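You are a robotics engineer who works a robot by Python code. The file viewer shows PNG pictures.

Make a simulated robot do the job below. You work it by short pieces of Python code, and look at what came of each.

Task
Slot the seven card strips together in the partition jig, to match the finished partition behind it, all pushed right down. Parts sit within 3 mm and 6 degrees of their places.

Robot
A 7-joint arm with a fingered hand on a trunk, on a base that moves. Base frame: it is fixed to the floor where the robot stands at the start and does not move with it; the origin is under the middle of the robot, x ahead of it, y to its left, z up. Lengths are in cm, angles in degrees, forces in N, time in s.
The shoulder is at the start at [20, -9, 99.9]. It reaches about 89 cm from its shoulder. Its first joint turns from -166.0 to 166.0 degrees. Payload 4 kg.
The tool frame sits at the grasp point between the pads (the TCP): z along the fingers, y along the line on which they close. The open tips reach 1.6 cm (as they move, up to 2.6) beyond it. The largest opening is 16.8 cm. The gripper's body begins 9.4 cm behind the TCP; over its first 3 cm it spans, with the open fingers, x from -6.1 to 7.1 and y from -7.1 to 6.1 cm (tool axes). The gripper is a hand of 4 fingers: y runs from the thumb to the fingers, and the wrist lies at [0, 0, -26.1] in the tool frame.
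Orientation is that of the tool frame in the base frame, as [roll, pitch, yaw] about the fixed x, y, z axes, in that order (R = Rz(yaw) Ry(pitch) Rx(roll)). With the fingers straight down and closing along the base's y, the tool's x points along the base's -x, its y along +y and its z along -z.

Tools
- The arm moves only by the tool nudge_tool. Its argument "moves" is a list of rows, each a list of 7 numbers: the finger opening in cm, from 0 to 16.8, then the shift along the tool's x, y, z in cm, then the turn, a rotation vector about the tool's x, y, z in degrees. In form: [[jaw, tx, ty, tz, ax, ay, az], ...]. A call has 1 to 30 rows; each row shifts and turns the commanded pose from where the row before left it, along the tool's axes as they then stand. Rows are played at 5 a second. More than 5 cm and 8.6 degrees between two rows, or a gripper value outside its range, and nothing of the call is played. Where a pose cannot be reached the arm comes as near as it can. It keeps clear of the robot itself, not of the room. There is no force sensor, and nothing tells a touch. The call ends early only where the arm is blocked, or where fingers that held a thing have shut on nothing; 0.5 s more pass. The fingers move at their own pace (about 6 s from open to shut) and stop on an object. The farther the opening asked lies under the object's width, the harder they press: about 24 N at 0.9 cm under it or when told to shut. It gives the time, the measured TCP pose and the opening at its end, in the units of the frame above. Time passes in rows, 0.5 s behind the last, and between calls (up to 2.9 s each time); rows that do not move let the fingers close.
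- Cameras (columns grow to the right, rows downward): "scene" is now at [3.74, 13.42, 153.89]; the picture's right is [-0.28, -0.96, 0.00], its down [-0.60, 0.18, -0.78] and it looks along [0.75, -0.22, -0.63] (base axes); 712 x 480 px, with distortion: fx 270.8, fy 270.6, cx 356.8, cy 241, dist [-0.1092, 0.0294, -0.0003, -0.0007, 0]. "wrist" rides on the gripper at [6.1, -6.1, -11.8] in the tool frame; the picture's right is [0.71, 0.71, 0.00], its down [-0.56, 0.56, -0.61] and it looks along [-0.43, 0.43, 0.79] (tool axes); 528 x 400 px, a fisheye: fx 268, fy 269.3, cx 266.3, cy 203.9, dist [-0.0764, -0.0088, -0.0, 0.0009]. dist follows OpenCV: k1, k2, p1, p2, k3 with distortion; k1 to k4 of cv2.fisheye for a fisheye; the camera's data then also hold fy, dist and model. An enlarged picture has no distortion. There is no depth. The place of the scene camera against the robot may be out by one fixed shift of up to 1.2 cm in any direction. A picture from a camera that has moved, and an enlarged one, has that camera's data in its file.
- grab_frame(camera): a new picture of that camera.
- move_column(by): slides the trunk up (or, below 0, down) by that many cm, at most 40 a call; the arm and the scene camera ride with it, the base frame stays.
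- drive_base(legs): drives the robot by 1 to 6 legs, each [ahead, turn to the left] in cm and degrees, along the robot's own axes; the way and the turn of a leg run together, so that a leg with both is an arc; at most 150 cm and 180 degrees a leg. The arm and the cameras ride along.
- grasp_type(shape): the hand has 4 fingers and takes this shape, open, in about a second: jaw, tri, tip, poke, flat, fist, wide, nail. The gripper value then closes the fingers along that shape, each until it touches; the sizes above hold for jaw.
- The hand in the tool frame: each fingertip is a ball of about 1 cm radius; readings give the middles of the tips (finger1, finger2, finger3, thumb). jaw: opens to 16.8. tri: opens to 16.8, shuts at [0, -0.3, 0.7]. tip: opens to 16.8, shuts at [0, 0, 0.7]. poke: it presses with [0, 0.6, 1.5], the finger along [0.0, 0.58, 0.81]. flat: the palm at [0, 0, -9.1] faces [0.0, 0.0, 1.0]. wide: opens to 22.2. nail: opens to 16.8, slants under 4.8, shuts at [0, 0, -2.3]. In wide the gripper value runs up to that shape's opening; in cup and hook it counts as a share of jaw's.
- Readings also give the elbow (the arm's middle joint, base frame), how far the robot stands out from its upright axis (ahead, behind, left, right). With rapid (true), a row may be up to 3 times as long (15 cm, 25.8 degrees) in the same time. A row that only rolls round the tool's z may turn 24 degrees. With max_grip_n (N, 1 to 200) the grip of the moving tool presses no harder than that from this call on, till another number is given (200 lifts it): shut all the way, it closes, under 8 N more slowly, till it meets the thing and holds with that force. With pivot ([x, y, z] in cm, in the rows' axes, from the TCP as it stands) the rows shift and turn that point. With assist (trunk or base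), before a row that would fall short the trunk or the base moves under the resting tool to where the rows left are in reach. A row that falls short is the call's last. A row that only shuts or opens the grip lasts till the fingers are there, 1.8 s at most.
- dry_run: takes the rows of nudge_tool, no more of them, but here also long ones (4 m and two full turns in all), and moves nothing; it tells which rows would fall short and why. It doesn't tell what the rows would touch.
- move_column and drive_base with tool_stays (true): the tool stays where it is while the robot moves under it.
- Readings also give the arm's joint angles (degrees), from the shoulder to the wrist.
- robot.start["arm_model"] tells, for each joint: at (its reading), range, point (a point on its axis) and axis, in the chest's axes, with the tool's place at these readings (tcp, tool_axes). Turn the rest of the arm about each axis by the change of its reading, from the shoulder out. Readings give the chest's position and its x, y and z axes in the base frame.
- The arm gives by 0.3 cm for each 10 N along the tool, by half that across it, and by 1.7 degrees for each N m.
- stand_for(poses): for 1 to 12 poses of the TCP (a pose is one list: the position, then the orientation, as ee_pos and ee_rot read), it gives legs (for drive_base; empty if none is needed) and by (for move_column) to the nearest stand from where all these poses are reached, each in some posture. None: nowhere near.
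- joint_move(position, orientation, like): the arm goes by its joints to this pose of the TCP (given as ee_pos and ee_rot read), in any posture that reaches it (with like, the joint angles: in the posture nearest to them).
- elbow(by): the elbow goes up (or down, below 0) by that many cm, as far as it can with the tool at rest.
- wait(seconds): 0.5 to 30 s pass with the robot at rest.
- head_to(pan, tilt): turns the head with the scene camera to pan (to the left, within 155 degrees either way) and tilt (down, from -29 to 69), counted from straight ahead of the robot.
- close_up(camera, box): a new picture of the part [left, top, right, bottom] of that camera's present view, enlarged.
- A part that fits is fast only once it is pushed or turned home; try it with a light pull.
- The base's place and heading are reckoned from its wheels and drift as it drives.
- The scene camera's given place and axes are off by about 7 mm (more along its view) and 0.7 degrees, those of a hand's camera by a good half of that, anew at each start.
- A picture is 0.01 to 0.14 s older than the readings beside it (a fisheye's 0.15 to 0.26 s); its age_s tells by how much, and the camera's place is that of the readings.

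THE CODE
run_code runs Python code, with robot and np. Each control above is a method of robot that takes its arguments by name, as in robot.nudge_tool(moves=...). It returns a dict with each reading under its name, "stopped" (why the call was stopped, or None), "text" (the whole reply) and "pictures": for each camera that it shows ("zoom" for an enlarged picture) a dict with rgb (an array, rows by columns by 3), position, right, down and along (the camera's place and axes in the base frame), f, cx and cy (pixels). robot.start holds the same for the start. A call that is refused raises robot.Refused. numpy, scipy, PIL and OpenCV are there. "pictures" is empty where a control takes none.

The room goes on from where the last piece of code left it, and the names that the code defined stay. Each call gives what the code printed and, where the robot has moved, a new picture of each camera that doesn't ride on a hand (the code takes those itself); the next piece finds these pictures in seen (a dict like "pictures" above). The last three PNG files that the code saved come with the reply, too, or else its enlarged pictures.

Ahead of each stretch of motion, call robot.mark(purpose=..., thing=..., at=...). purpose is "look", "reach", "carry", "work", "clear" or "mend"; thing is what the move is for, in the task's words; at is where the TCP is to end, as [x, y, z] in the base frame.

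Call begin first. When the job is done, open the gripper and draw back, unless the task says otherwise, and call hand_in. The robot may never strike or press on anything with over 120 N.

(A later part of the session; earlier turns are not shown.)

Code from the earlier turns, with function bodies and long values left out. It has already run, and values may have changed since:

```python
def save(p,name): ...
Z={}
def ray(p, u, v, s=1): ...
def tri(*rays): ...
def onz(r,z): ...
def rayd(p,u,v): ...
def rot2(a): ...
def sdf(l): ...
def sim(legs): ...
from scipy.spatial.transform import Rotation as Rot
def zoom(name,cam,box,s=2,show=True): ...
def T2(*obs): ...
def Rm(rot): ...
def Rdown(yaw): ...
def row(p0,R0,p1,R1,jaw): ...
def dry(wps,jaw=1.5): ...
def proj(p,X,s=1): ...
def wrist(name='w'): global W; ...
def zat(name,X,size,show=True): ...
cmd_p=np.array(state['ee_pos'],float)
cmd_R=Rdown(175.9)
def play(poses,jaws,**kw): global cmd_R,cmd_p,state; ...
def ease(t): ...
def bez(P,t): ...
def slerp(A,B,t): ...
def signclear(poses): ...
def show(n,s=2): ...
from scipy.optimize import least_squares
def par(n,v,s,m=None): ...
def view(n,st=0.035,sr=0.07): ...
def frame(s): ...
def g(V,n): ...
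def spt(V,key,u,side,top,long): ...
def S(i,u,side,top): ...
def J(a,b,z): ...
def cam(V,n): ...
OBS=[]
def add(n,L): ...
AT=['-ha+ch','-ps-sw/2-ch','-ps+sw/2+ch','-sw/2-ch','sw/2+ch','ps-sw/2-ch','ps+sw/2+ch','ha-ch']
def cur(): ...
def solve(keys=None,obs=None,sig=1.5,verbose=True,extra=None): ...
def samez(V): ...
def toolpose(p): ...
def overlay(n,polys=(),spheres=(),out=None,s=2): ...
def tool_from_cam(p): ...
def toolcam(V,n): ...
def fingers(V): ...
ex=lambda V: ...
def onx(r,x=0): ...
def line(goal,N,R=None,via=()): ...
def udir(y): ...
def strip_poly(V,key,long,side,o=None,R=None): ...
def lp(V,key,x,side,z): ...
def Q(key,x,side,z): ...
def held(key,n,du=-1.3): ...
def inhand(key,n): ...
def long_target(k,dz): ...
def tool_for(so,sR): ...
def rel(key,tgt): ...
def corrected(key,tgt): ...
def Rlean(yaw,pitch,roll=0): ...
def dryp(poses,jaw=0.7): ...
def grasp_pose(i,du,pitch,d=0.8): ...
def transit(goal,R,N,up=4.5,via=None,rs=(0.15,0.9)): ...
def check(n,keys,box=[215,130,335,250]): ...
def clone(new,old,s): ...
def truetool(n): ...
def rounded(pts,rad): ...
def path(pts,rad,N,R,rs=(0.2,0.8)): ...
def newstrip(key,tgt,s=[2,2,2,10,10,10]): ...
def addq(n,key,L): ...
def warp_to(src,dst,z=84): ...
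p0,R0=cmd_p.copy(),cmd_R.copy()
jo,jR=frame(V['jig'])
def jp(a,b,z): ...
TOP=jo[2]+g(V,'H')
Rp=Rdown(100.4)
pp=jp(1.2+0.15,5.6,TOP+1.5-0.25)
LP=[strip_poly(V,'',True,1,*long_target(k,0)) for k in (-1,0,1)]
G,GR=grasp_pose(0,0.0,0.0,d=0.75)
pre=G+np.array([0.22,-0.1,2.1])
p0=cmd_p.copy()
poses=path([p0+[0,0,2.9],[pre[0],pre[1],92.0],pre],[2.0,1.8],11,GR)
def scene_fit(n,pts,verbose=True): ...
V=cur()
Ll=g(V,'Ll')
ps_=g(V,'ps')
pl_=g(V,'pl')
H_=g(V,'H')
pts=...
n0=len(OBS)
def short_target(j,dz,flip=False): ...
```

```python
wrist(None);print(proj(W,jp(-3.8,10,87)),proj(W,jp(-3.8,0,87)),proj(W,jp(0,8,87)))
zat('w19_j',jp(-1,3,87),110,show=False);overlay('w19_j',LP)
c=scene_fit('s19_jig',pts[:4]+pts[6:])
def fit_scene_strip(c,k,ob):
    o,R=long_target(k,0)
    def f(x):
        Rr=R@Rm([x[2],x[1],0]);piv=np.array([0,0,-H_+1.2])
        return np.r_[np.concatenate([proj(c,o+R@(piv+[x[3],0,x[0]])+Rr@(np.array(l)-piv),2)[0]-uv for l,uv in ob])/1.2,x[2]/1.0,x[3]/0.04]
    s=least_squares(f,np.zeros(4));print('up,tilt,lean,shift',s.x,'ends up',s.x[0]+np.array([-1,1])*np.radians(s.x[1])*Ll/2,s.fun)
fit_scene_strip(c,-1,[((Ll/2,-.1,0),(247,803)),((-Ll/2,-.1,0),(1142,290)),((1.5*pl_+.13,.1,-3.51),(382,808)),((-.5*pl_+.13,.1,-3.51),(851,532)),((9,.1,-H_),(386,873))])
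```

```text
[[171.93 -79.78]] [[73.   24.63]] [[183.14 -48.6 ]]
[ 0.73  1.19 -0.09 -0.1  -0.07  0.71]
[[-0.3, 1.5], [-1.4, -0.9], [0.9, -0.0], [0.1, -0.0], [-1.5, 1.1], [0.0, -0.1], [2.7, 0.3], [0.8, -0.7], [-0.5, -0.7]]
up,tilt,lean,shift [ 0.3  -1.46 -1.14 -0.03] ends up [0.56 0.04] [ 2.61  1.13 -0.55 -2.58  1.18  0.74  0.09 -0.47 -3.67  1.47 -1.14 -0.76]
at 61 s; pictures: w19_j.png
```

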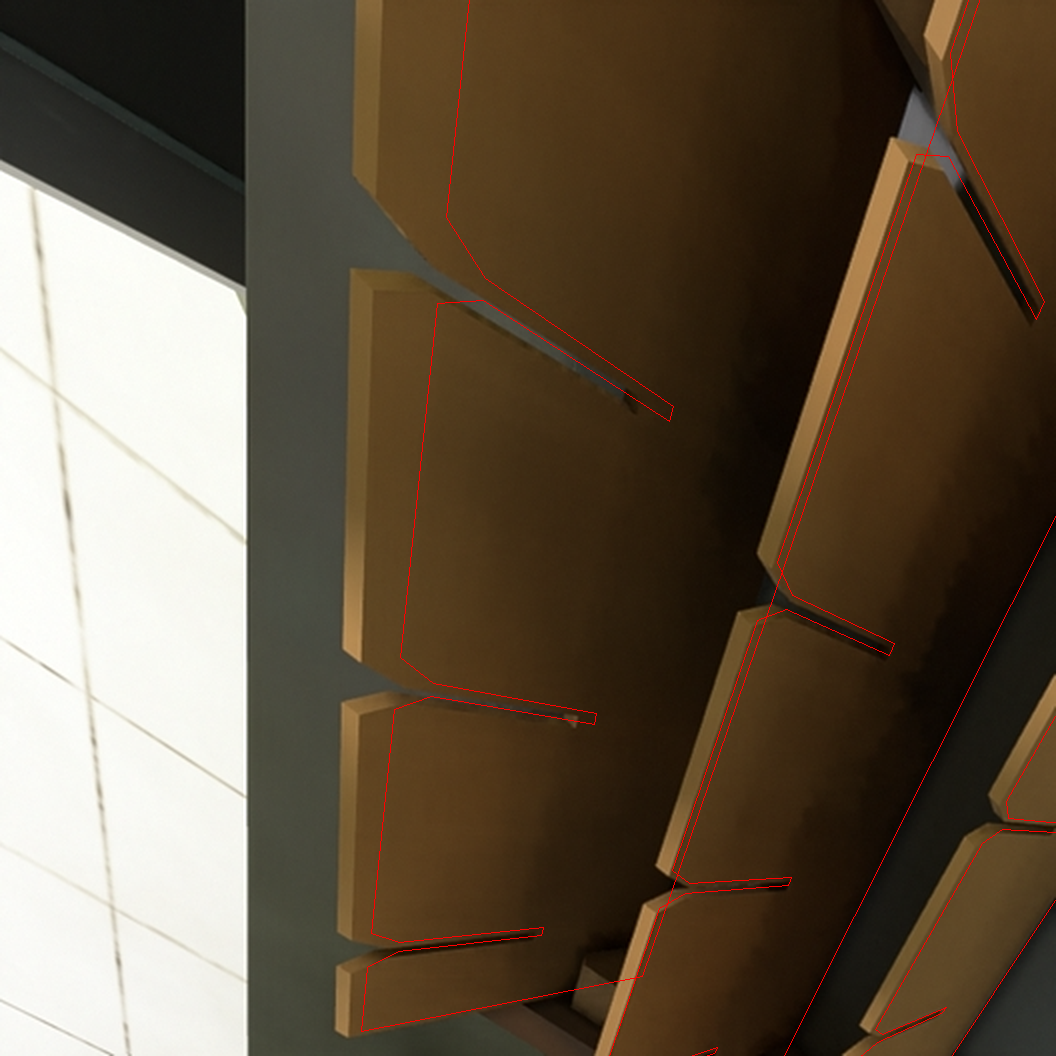

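```python
pp=jp(-ps_+1.2+0.15,5.6,TOP+1.5-0.2)
robot.mark(purpose='mend',thing='near long card strip, raised left end',at=pp.tolist())
p0=cmd_p.copy()
poses=path([p0+[0,0,1.6],pp+[0,0,2.5],pp+[0,0,1.1]],[1.5,1.3],10,Rp)+[(pp+[0,0,h],Rp) for h in (0.7,0.3,0)]
play(poses,0.7)
pre=G+np.array([0.17,0.0,2.1])
poses=path([cmd_p+[0,0,2.7],[pre[0],pre[1],91.8],pre],[2.0,1.6],11,GR)
robot.mark(purpose='reach',thing='first short card strip',at=G.tolist())
play(poses,0.7)
check('w20',[('s0',False),('s1',False)],box=[190,100,370,280])
wrist(None);zat('w20_j',jp(-1,3,87),110,show=False);overlay('w20_j',LP)
zoom('s20_jig','scene',[240,355,365,440]);
```

```text
t 64.5 stopped None pos [52.47, 11.29, 89.51] rot [-179.8, 0.0, 100.4] w 0.76 err [-0.34 -0.05  0.37] [-0.04  0.2  -0.  ]
  tips [[12.5, 0.02, -1.31], [0.02, 1.25, 0.58], [-12.39, 0.06, -1.33], [-0.05, -1.08, 0.63]] q [40.6, -113.9, 24.6, 104.4, -0.2, 51.1, 59.1] chest z 108.43
t 67.1 stopped None pos [70.25, 9.95, 89.99] rot [-179.9, -0.1, 102.6] w 0.73 err [-0.06 -0.03 -0.08] [0.08 0.12 0.3 ]
  tips [[12.5, 0.02, -1.31], [0.02, 1.25, 0.58], [-12.39, 0.06, -1.33], [-0.05, -1.3, 0.62]] q [35.0, -86.9, 36.4, 83.6, -0.3, 59.9, 35.5] chest z 108.3
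cam tool [70.26  9.81 89.85] cmd [70.31  9.98 90.07]
at 67 s; pictures: scene, w20_tips.png, w20_j.png, s20_jig.png
```

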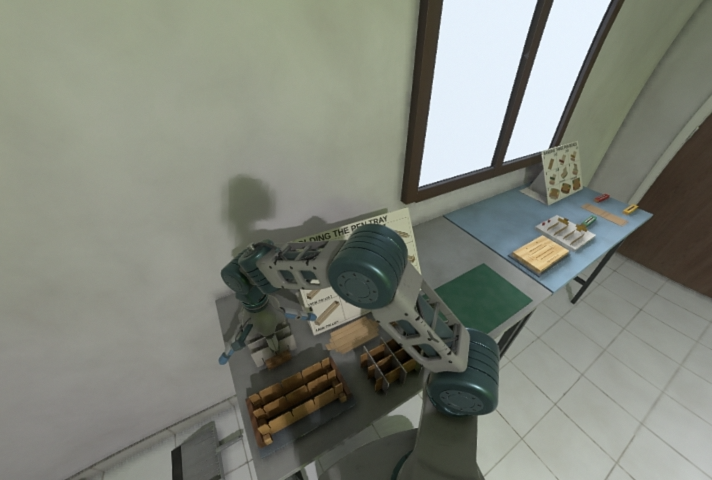

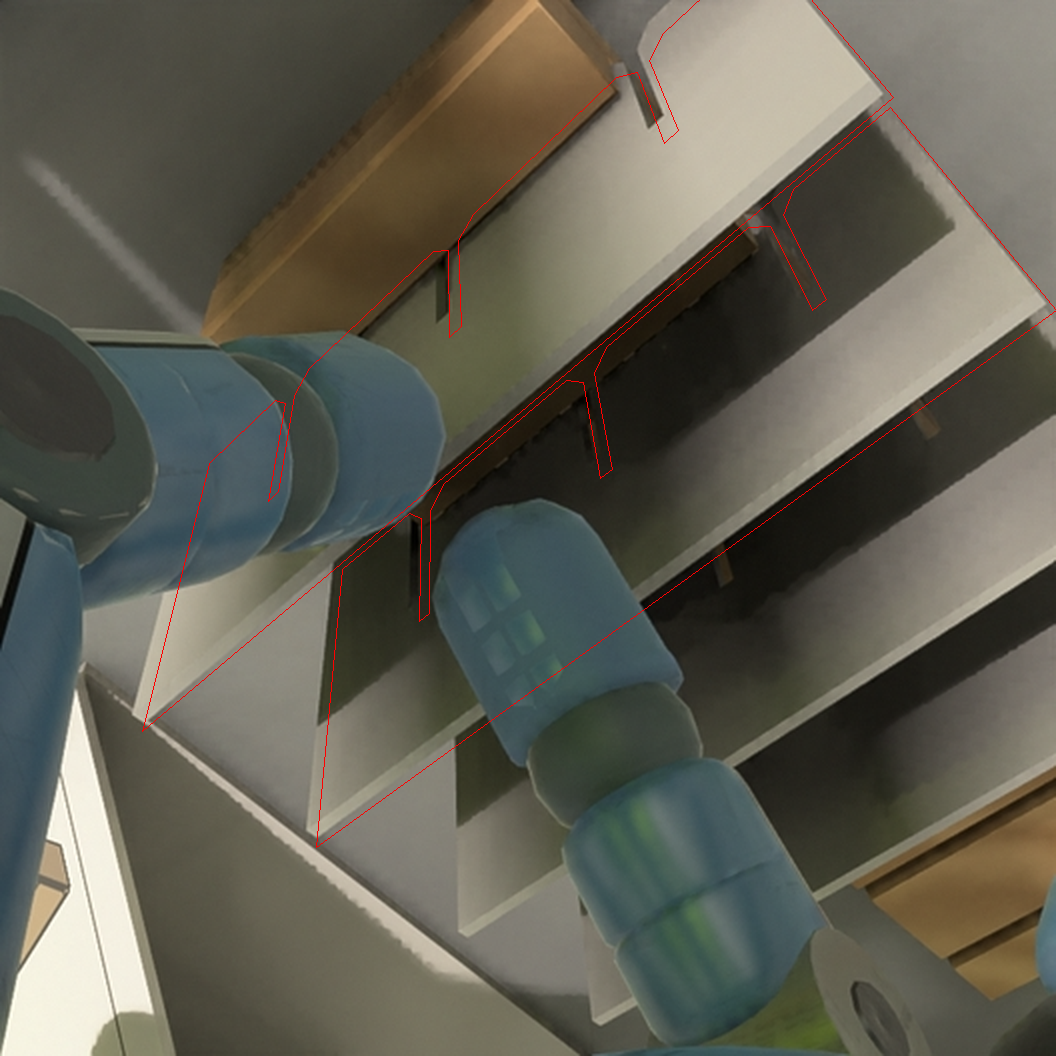

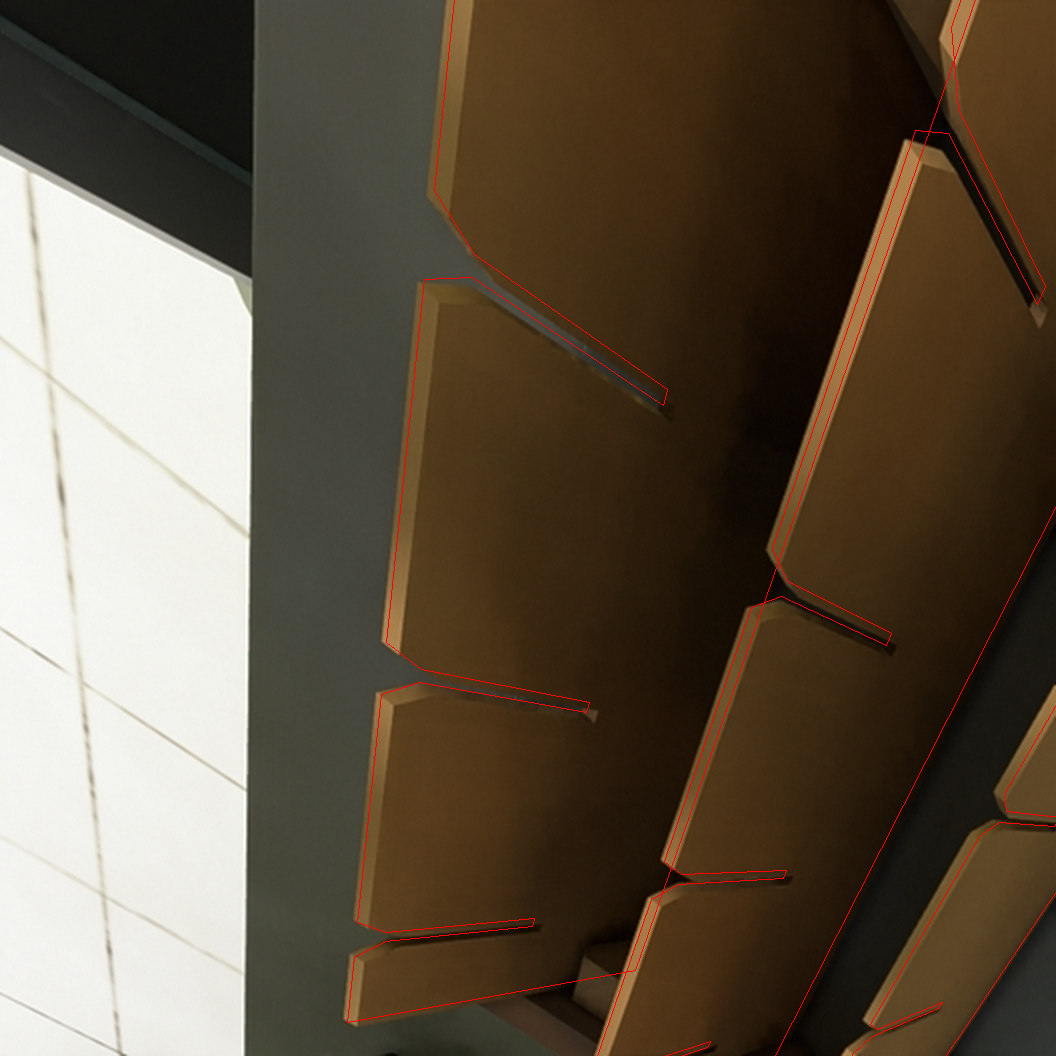

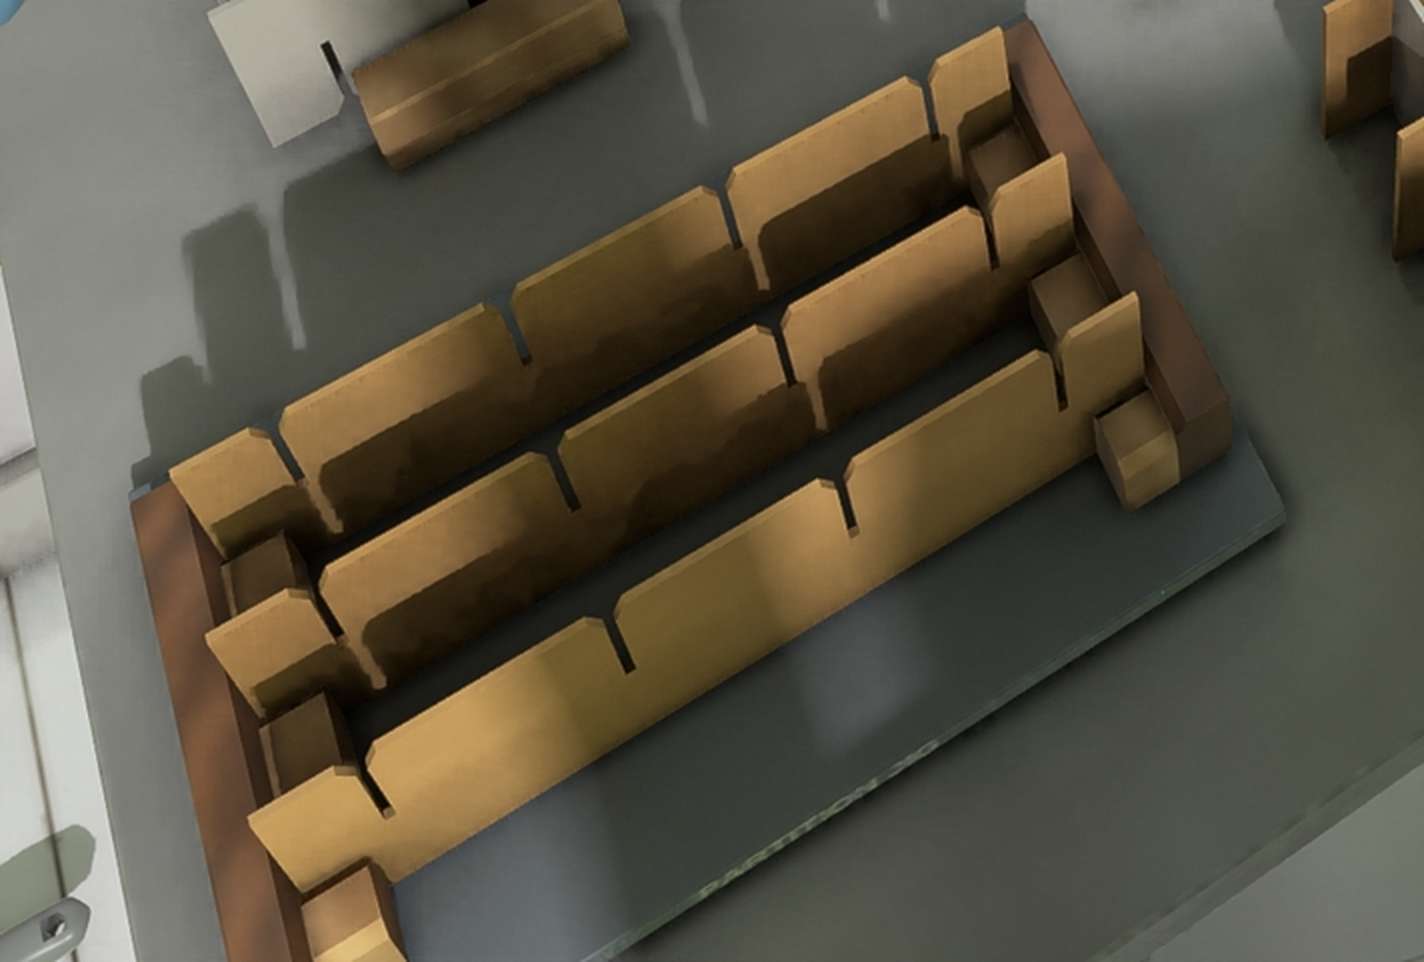

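```python
goal=cmd_p+[-0.04,0.1,-2.08]
ps=line(goal,5,via=[goal+[0,0,1.9]])
play(ps+[ps[-1]]*2,[0.7]*6+[0])
zoom('w21_tips','wrist',[190,100,370,280],show=False)
t_h=np.array([0.03,0.07,-0.15]);R_h=Rot.from_rotvec([1.9,0,0.1],degrees=True).as_matrix()@np.diag([1,-1,-1])
def carry_short(j,name,N=18,first=None,rs=(0.38,0.97)):
    gp,gR=tool_for(*short_target(j,H_+0.8));gp=gp+[0.12,-0.05,0]
    pts=(first or [cmd_p+[0,0,96.9-cmd_p[2]]])+[[gp[0],gp[1],96.9],gp]
    poses=path(pts,[1.8]*(len(pts)-2)+[1.3],N,gR,rs=rs)
    print('sign',signclear(poses).min())
    robot.mark(purpose='carry',thing=name,at=(gp-[0,0,H_+0.8]).tolist())
    if dryp(poses,0): play(poses,0)
# rotation: nearly even rate, to stay under the row limit
def path(pts,rad,N,R,rs=(0.2,0.8)):
    C=rounded([cmd_p]+list(pts),rad);sl=np.r_[0,np.cumsum(np.linalg.norm(np.diff(C,axis=0),axis=1))];sl/=sl[-1]
    out=[]
    for i in range(1,N+1):
        s=ease(i/N);t=np.clip((i/N-rs[0])/(rs[1]-rs[0]),0,1);t=0.7*t+0.3*ease(t)
        out.append((np.array([np.interp(s,sl,C[:,k]) for k in range(3)]),slerp(cmd_R,R,t)))
    return out
carry_short(1.5,'first short card strip',N=20,rs=(0.38,1.0))
wrist('w');zoom('w22_a','wrist',[215,55,385,225]);zoom('w22_c','wrist',[180,150,310,280]);view('w22',0.15,0.1)
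```

```text
t 69.5 stopped None pos [70.17, 10.15, 87.87] rot [180.0, -0.1, 102.6] w 0.0 err [-0.1   0.07 -0.12] [0.1  0.02 0.3 ]
  tips [[11.38, 0.0, -0.44], [-0.03, 0.84, 0.61], [-11.49, -0.02, -0.52], [-0.07, -0.79, 0.5]] q [35.0, -87.2, 38.5, 84.7, -0.2, 56.7, 35.7] chest z 108.3
sign 2.9822909280671097
every row is in reach
t 74.0 stopped None pos [54.87, 14.1, 95.33] rot [178.2, -0.3, -169.7] w 0.0 err [-0.02 -0.14 -0.1 ] [-0.15  0.28 -0.19]
  tips [[9.63, -0.01, 0.49], [-0.03, 0.84, 0.61], [-9.73, -0.03, 0.51], [-0.07, -0.79, 0.5]] q [33.0, -104.7, 20.1, 98.0, -2.5, 60.5, -30.5] chest z 108.28
at 74 s; pictures: scene, w.png, w22_a.png, w22_c.png
```

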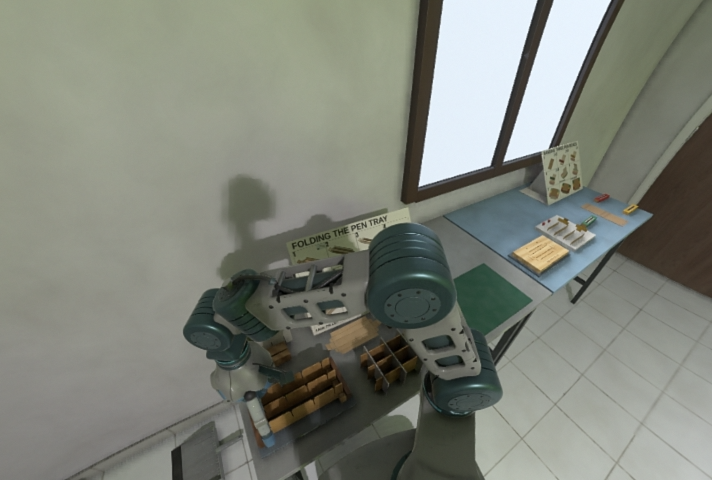

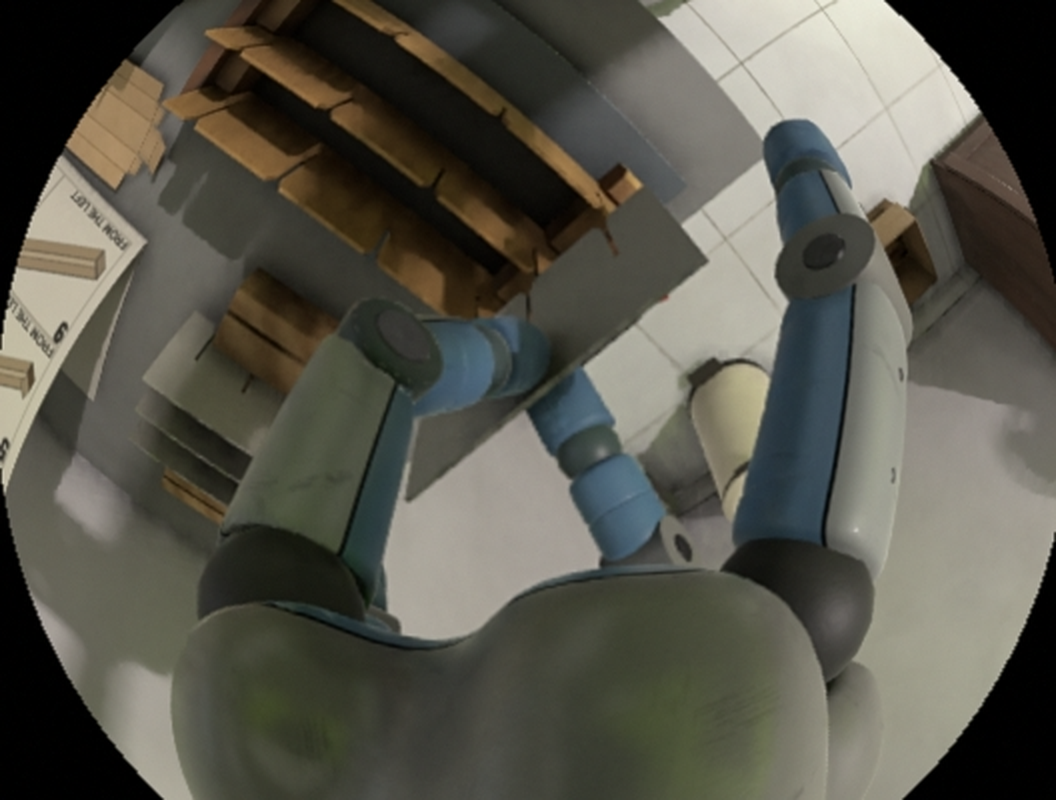

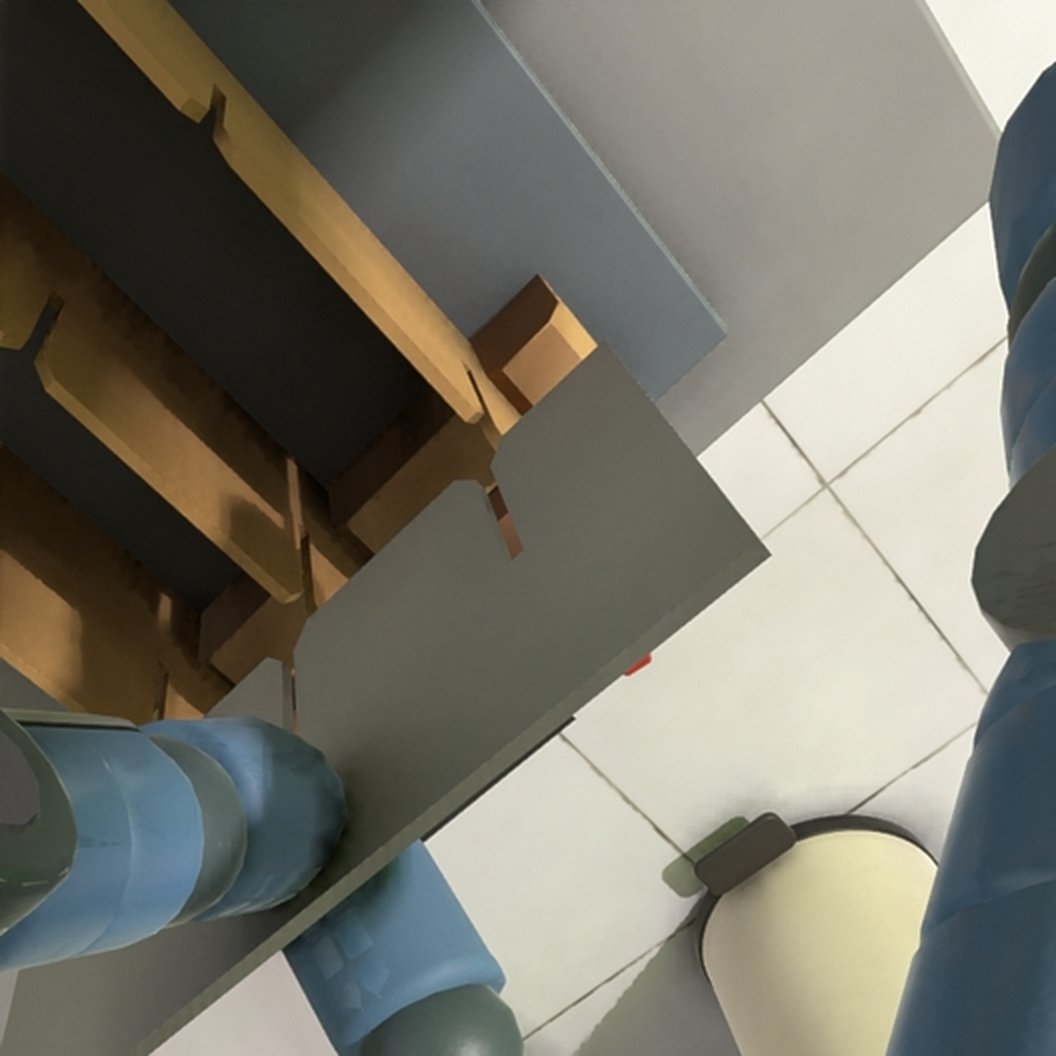

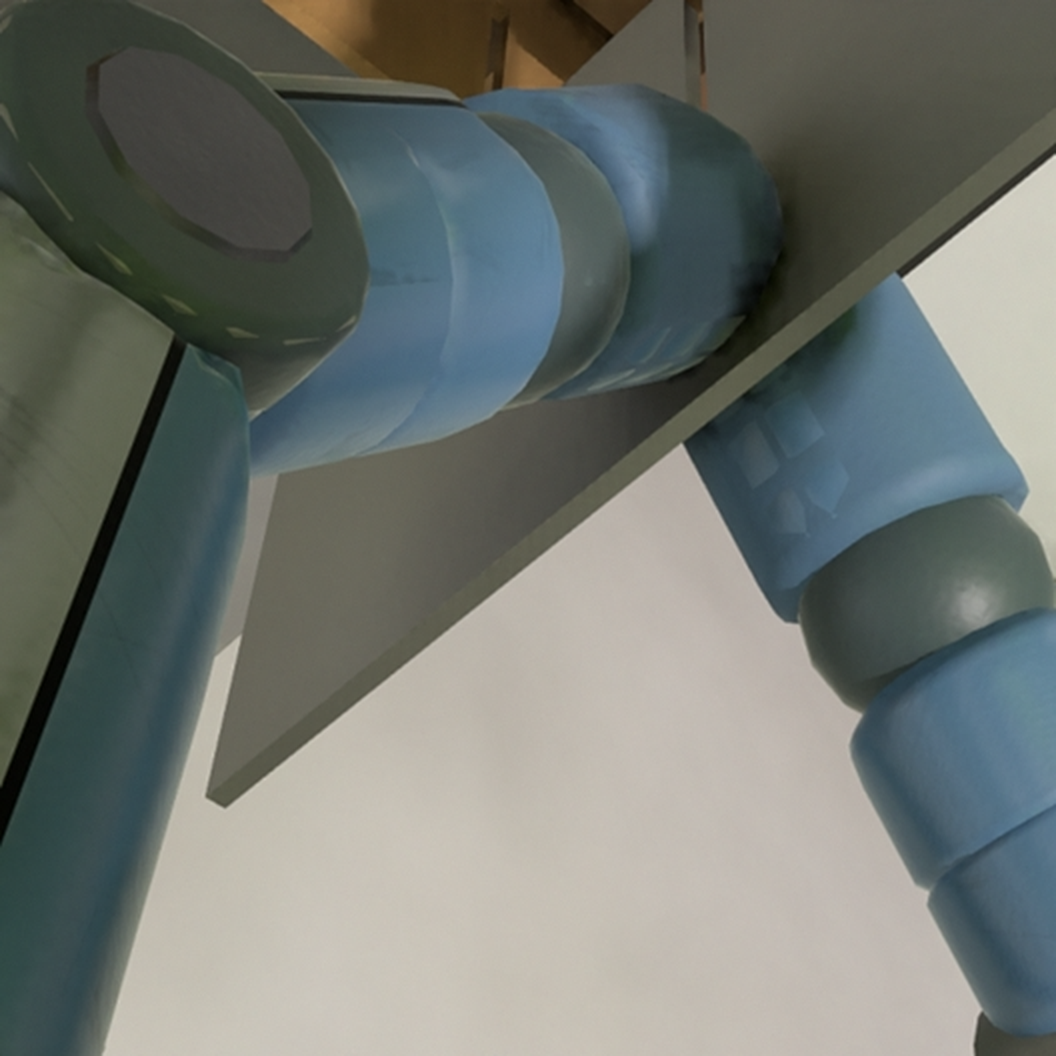

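```python
zoom('w22_j','wrist',[125,15,275,165]);
```

```text
at 74 s; pictures: w22_j.png
```

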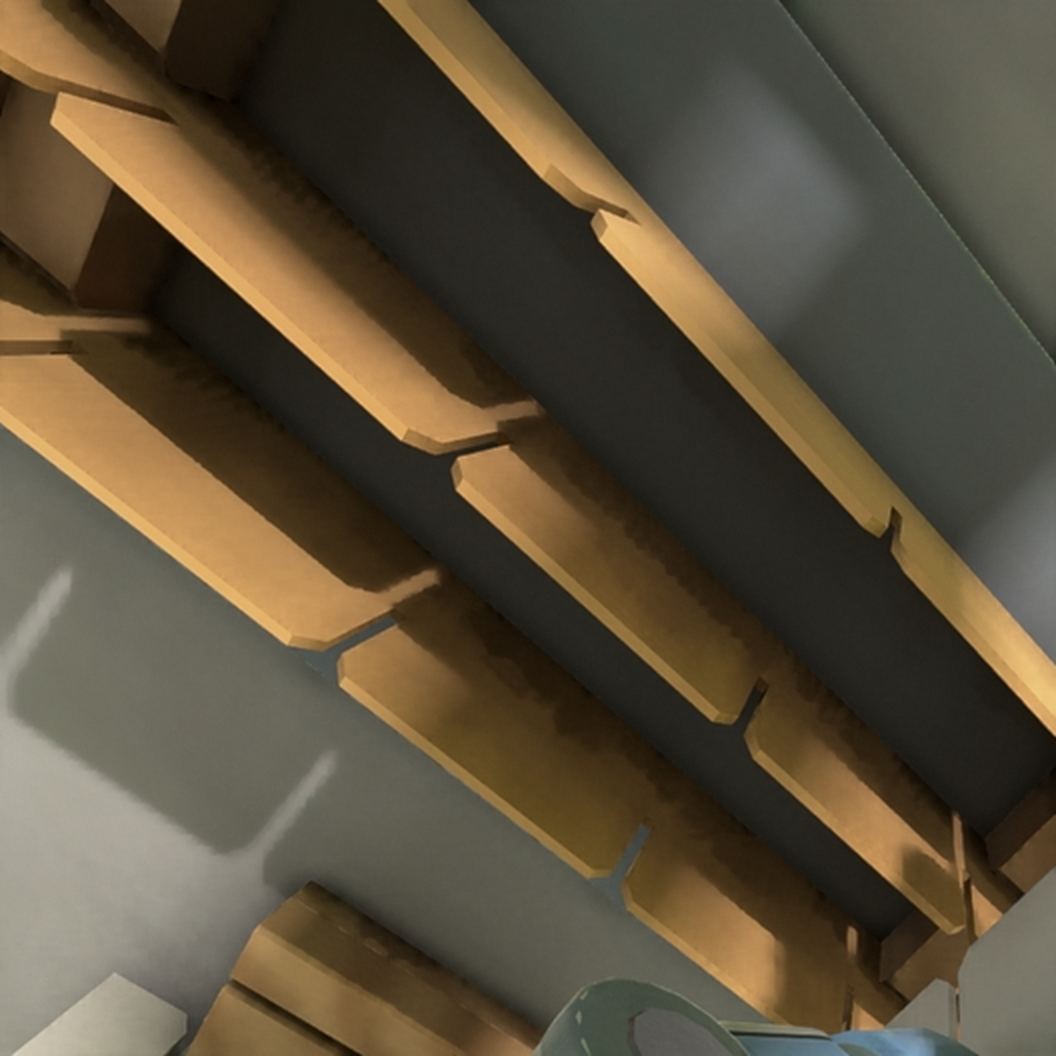

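```python
for k,nm in ((-1,'qn'),(0,'qm'),(1,'qf')): par(nm,[0,0],np.array([0.12,0.04]))  # top's offset: far, left
def Lg(k,j,sg,side=1):
    nm={-1:'qn',0:'qm',1:'qf'}[k]
    def f(V):
        b=(j*pl_+sg*g(V,'mo')) if j is not None else sg*Ll/2
        return jp(k*ps_+side*0.1+V[nm][0],b+V[nm][1],TOP)
    return f
def addl(n,L): add(n,[(Lg(k,j,sg),uv) for k,j,sg,uv in L])
n0=len(OBS)
newstrip('h22',short_target(1.5,H_+0.8))
addq('w22_a','h22',[('Ls/2',-1,'-H',(604,341)),('Ls/2',1,'0',(771,554)),('ps+mo',-1,'-H',(500,437)),('ps-mo',-1,'-H',(454,480)),('ps+w',-1,'-H+cv',(491,467)),('mo',-1,'-H',(307,617)),('-mo',-1,'-H',(266,657)),('w',-1,'-H+cv',(293,650))])
addq('w22_c','h22',[('-Ls/2',1,'0',(225,808)),('-Ls/2',-1,'0',(205,795))])
addl('w22_a',[(-1,.5,-1,(177,109)),(-1,1.5,-1,(463,420)),(0,.5,1,(46,392)),(0,1.5,-1,(277,601))])
addl('w22_j',[(-1,-.5,-1,(542,178)),(-1,-.5,1,(598,239)),(-1,.5,-1,(864,527)),(0,-1.5,1,(51,125)),(0,-.5,-1,(401,440)),(0,-.5,1,(455,489)),(0,.5,-1,(712,720)),(0,.5,1,(753,758)),(1,-.5,-1,(286,645)),(1,-.5,1,(339,685)),(1,.5,-1,(585,876)),(1,.5,1,(626,908))])
add('w22_a',[(J('-ha','bi','0'),(540,274))])
solve(keys=['vw22','h22','qn','qm','qf'],obs=OBS[n0:])
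print('axes: near, right, up');rel('h22',short_target(1.5,0));inhand('h22','w22_a');print(truetool('w22_a')[0],cmd_p)
```

```text
vw22 [-0.001, -0.189, -0.128, -0.005, 0.003, -0.246] +- [0.04 0.03 0.02 0.07 0.07 0.08]
h22 [54.954, 14.133, 95.811, 189.946, -0.517, 0.093] +- [0.03 0.03 0.03 0.14 0.14 0.15]
qn [0.009, -0.032] +- [0.03 0.02]
qm [0.087, -0.004] +- [0.03 0.02]
qf [0.061, -0.032] +- [0.03 0.02]
rms 1.065324990534342
axes: near, right, up
top mid (left,near,up) [-0.18  0.25  7.98] rot [-0.52  0.1  -0.44]
  bottom end 3.8 [-0.19  0.16  7.97]
  bottom end -3.8 [-0.19  0.22  7.98]
in hand [-0.09  0.12 -0.48] [ 1.31 -0.37  0.12]
[54.88 14.01 95.32] [54.89 14.24 95.43]
at 74 s; pictures: none, as the robot has not moved
```

```python
to,tR=short_target(1.5,0);gp,gR=corrected('h22',(to+[0.03,-0.02,0],tR));print(gp,cmd_p)
poses=[(gp+[0,0,h],gR) for h in (7.7,7.3,6.9,6.5,6.0,5.3,4.6,4.0,3.5,3.1,2.7,2.4,2.25)]
play(poses,0)
zoom('w23_a','wrist',[215,55,385,225],show=False);zoom('w23_c','wrist',[180,150,310,280],show=False);view('w23',0.15,0.1)
show('w23_a');show('w23_c')
```

```text
[54.7  14.43 87.45] [54.89 14.24 95.43]
t 76.8 stopped None pos [54.65, 14.35, 89.73] rot [178.4, 0.2, -169.2] w 0.0 err [-0.05 -0.08  0.03] [ 0.27 -0.25 -0.13]
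  tips [[9.63, -0.01, 0.49], [-0.03, 0.84, 0.61], [-9.73, -0.03, 0.51], [-0.07, -0.79, 0.5]] q [33.1, -105.8, 25.6, 102.2, -1.1, 50.8, -31.3] chest z 108.28
at 77 s; pictures: scene, w23_a.png, w23_c.png
```

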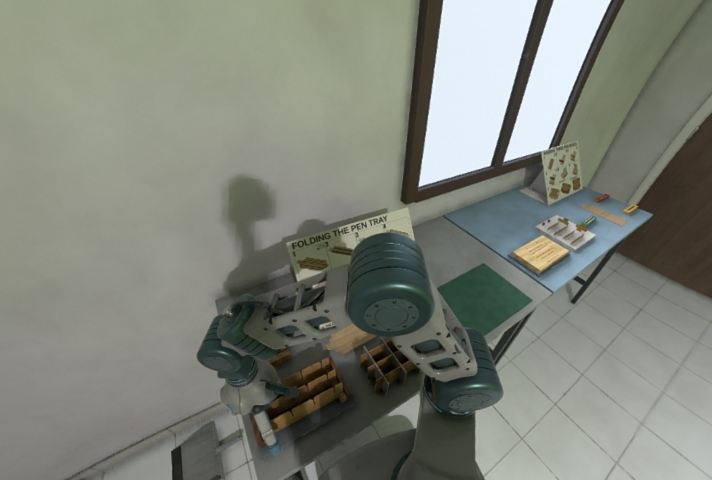

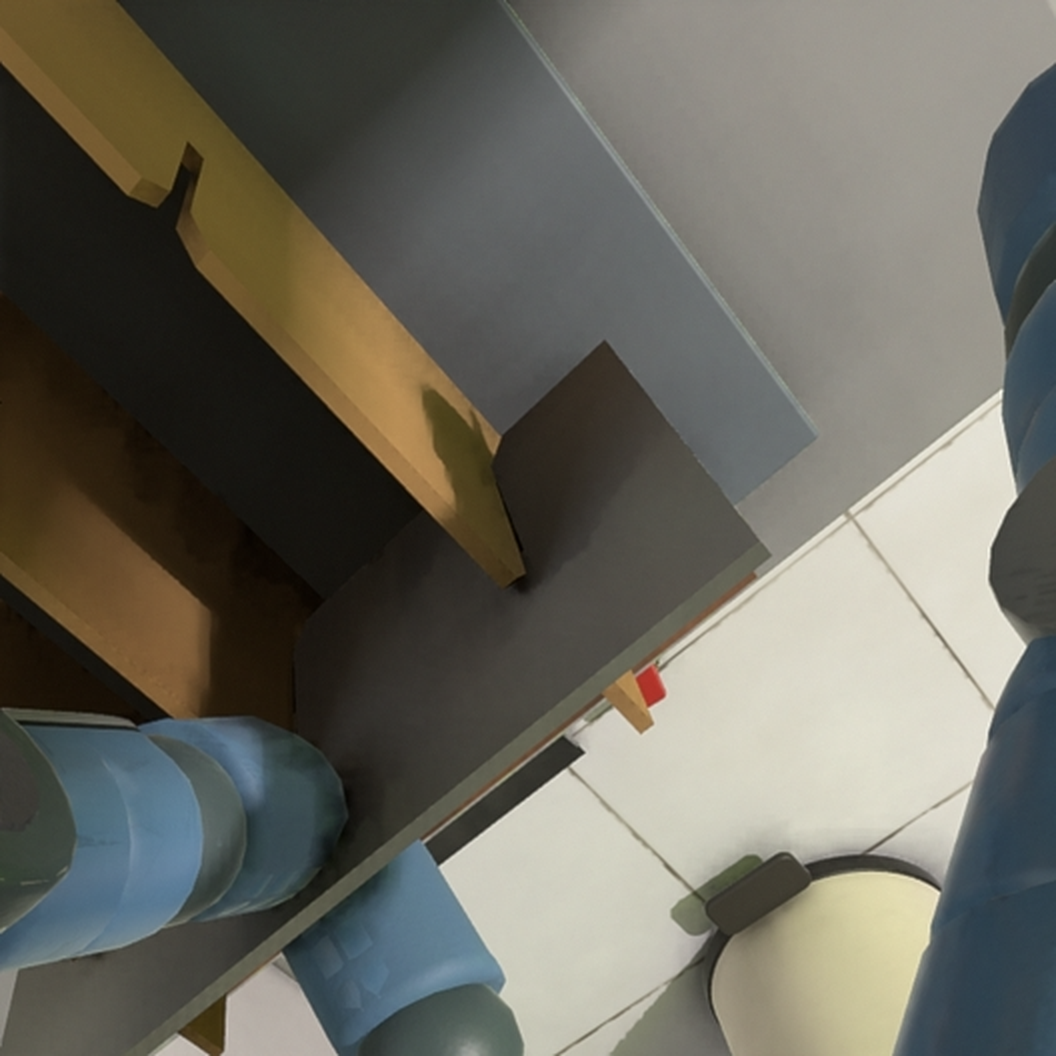

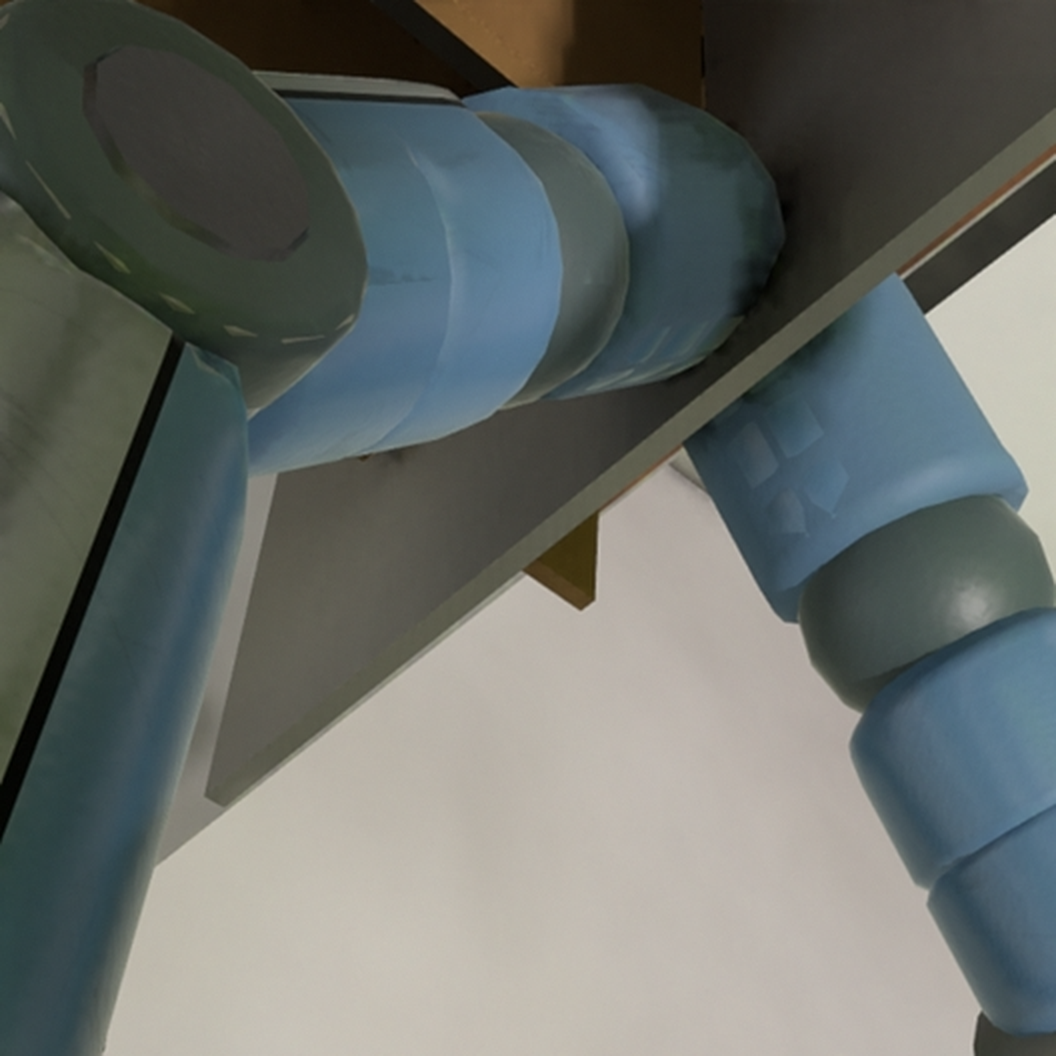

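```python
p0,R0=cmd_p.copy(),cmd_R.copy()
robot.mark(purpose='clear',thing='first short card strip',at=p0.tolist())
play([(p0,R0)]*2,0.7)
zoom('w24_a','wrist',[195,55,385,265],show=False);view('w24',0.15,0.1)
V=cur();overlay('w24_a',[strip_poly(V,'',False,1,*short_target(1.5,0)),LP[0]])
```

```text
t 78.1 stopped None pos [54.65, 14.36, 89.69] rot [178.5, 0.1, -169.1] w 0.78 err [-0.05 -0.07 -0.01] [ 0.15 -0.17 -0.03]
  tips [[9.63, -0.01, 0.49], [0.05, 1.13, 0.45], [-9.73, -0.03, 0.51], [-0.03, -1.02, 0.48]] q [33.1, -105.8, 25.6, 102.2, -1.1, 50.8, -31.3] chest z 108.28
at 78 s; pictures: scene, w24_a.png
```

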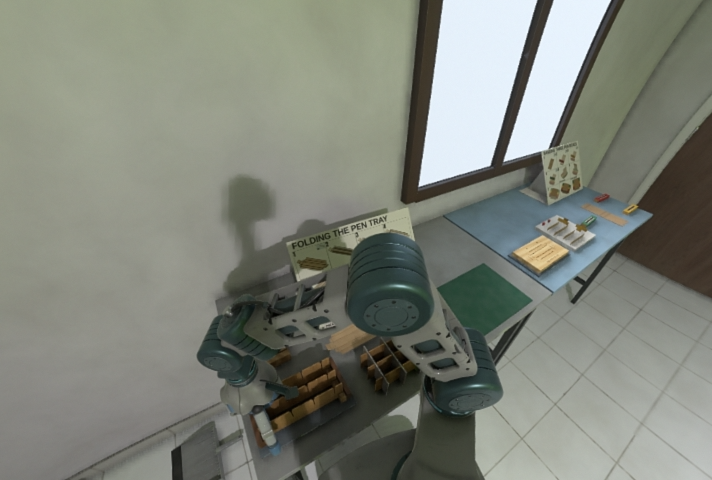

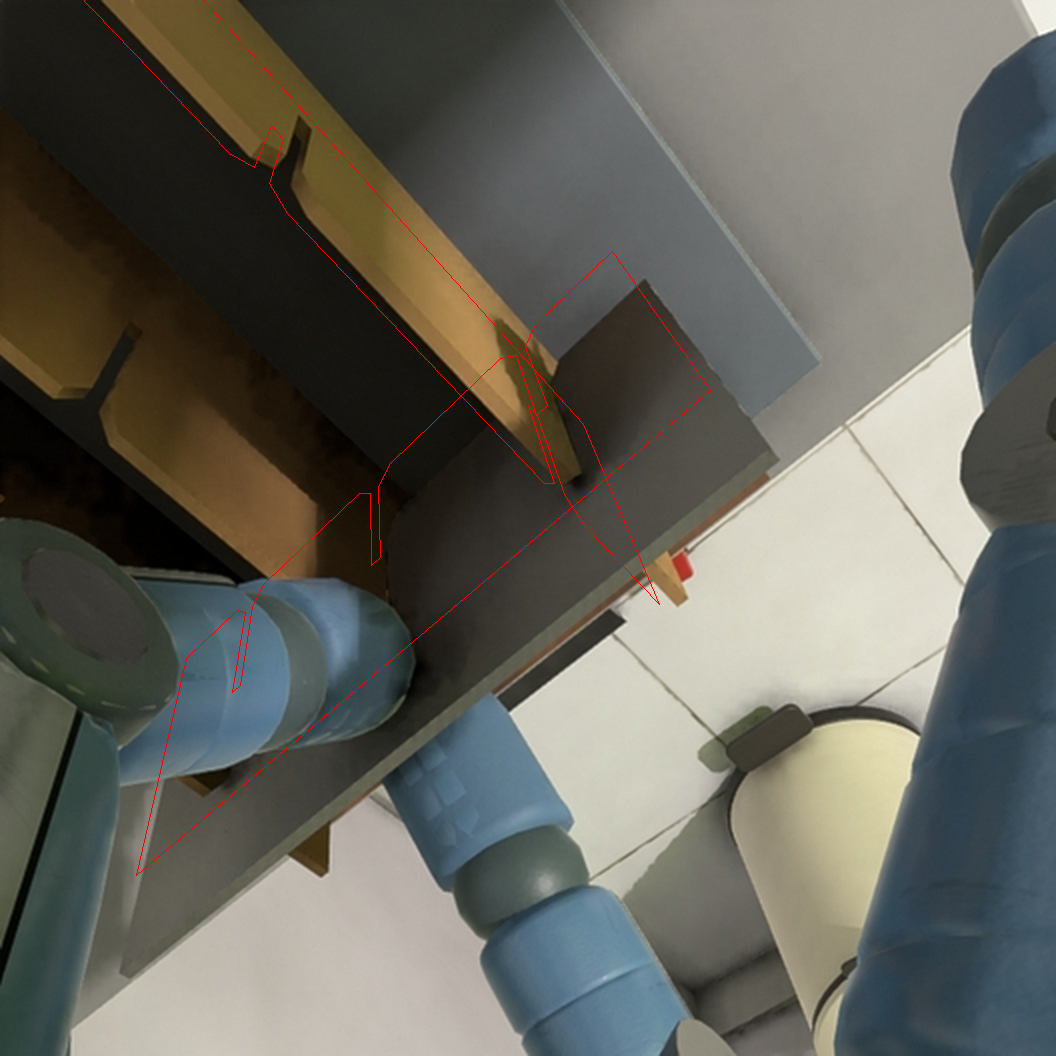

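```python
Rq=Rdown(np.degrees(np.arctan2(R0[1,0],R0[0,0])))
pp=p0+Rq@np.array([0,1.25,0]);pp[2]=TOP+1.5-0.2
robot.mark(purpose='work',thing='first short card strip',at=pp.tolist())
poses=[(p0+[0,0,0.5],R0),(p0+[0,0,1.4],R0),(p0+[0,0,2.3],R0),((p0+pp)/2*[1,1,0]+[0,0,92.4],slerp(R0,Rq,0.5)),(pp*[1,1,0]+[0,0,92.2],Rq)]+[(pp+[0,0,h],Rq) for h in (2.7,2.3,1.8,1.3,0.8,0.35,0)]
play(poses,0.7)
zoom('w25_a','wrist',[175,45,375,265],show=False);view('w25',0.15,0.1)
overlay('w25_a',[strip_poly(V,'',False,1,*short_target(1.5,0)),LP[0]])
```

```text
t 81.0 stopped None pos [54.28, 15.58, 89.5] rot [179.8, 0.0, -169.4] w 0.84 err [-0.18 -0.07  0.36] [ 0.2   0.04 -0.33]
  tips [[12.34, 0.02, -1.25], [-0.09, 1.32, 0.54], [-12.4, 0.05, -1.22], [-0.03, -1.2, 0.6]] q [32.7, -106.8, 28.7, 97.6, -0.2, 53.5, -30.5] chest z 108.35
at 81 s; pictures: scene, w25_a.png
```

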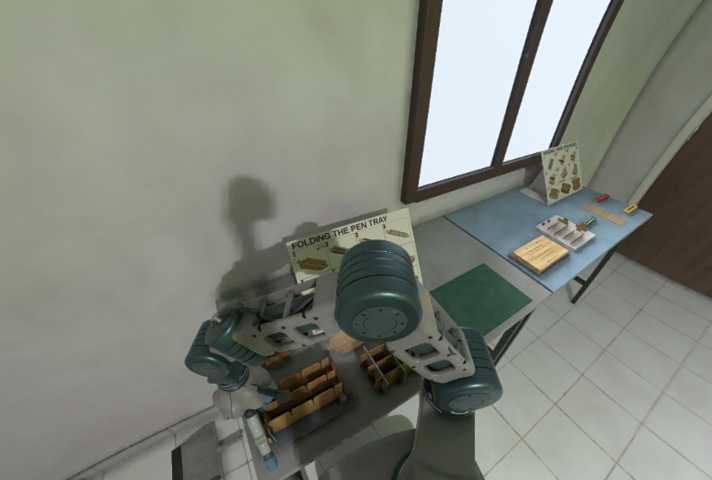

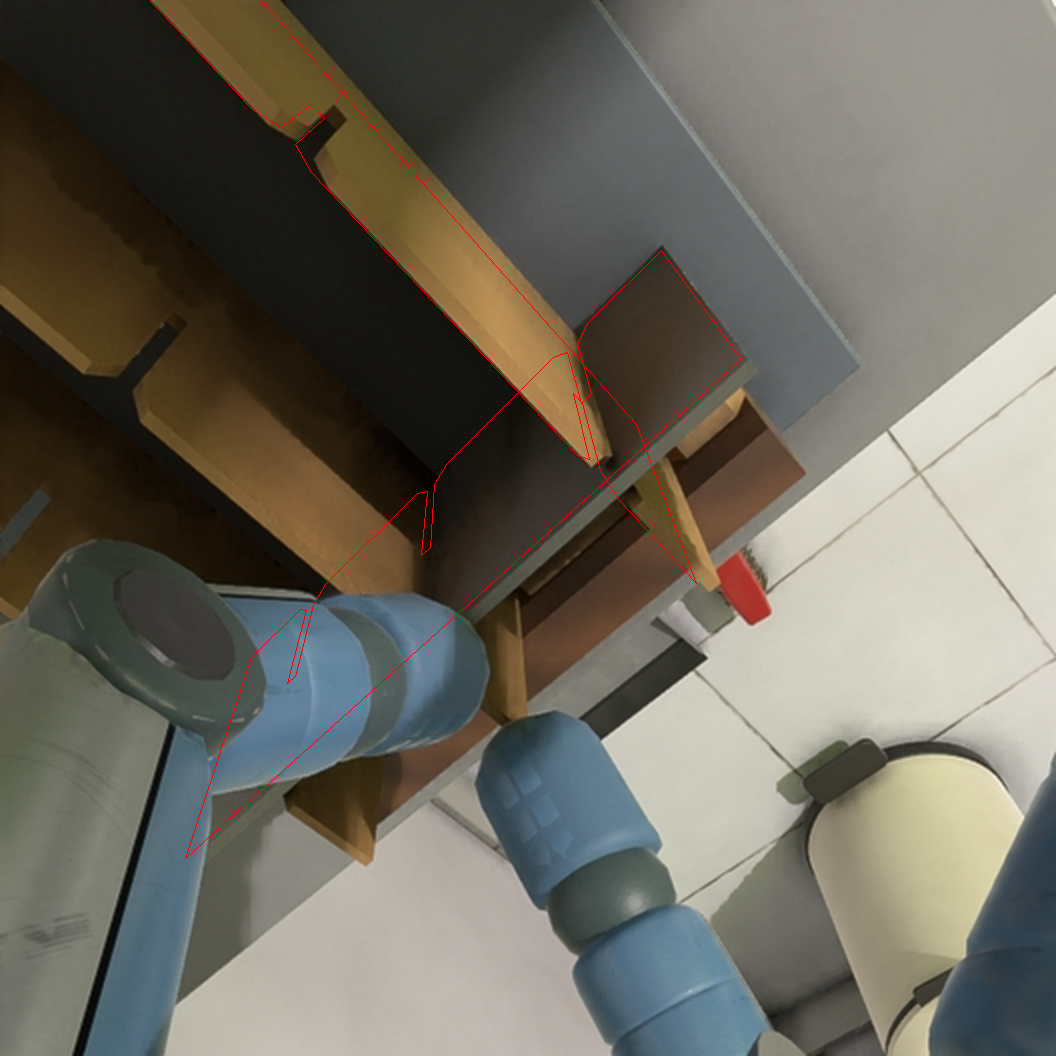

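```python
def goto_short(i,name,vname,N=15,du=1.8,bow=2.5):
    global G,GR
    G,GR=grasp_pose(i,du,0.0,d=0.75);GR=Rdown(cur()[f's{i}'][3]-0.1)
    pre=G+np.array([0.17,0.03,2.15]);p0=cmd_p.copy()
    poses=path([[p0[0],p0[1],92.3],[pre[0]-5,pre[1]-1.1+bow,92.3],[pre[0]-0.1,pre[1]+0.4,92.0],pre],[1.9,3,1.5],N,GR,rs=(0.12,0.95))
    print(signclear(poses))
    robot.mark(purpose='reach',thing=name,at=G.tolist())
    if signclear(poses).min()>0.6 and dryp(poses):
        play(poses,0.7)
        check(vname,[(f's{k}',False) for k in range(i,min(i+2,4))],box=[180,100,360,280])
goto_short(1,'second short card strip','w26')
zoom('s26_jig','scene',[240,355,365,440]);
```

```text
[19.7  19.48 18.17 16.39 14.32 12.16 10.    7.93  6.04  4.36  2.93  1.8   1.01  0.7   0.87]
every row is in reach
t 84.4 stopped None pos [72.97, 12.46, 89.89] rot [180.0, 0.0, 102.3] w 0.58 err [-0.07  0.02 -0.23] [-0.    0.    0.11]
  tips [[12.34, 0.02, -1.25], [0.01, 1.28, 0.71], [-12.4, 0.05, -1.22], [0.03, -1.34, 0.73]] q [27.5, -78.8, 39.5, 78.1, -0.1, 62.3, 35.2] chest z 108.22
cam tool [72.88 12.34 90.02] cmd [73.04 12.44 90.12]
at 84 s; pictures: scene, w26_tips.png, s26_jig.png
```

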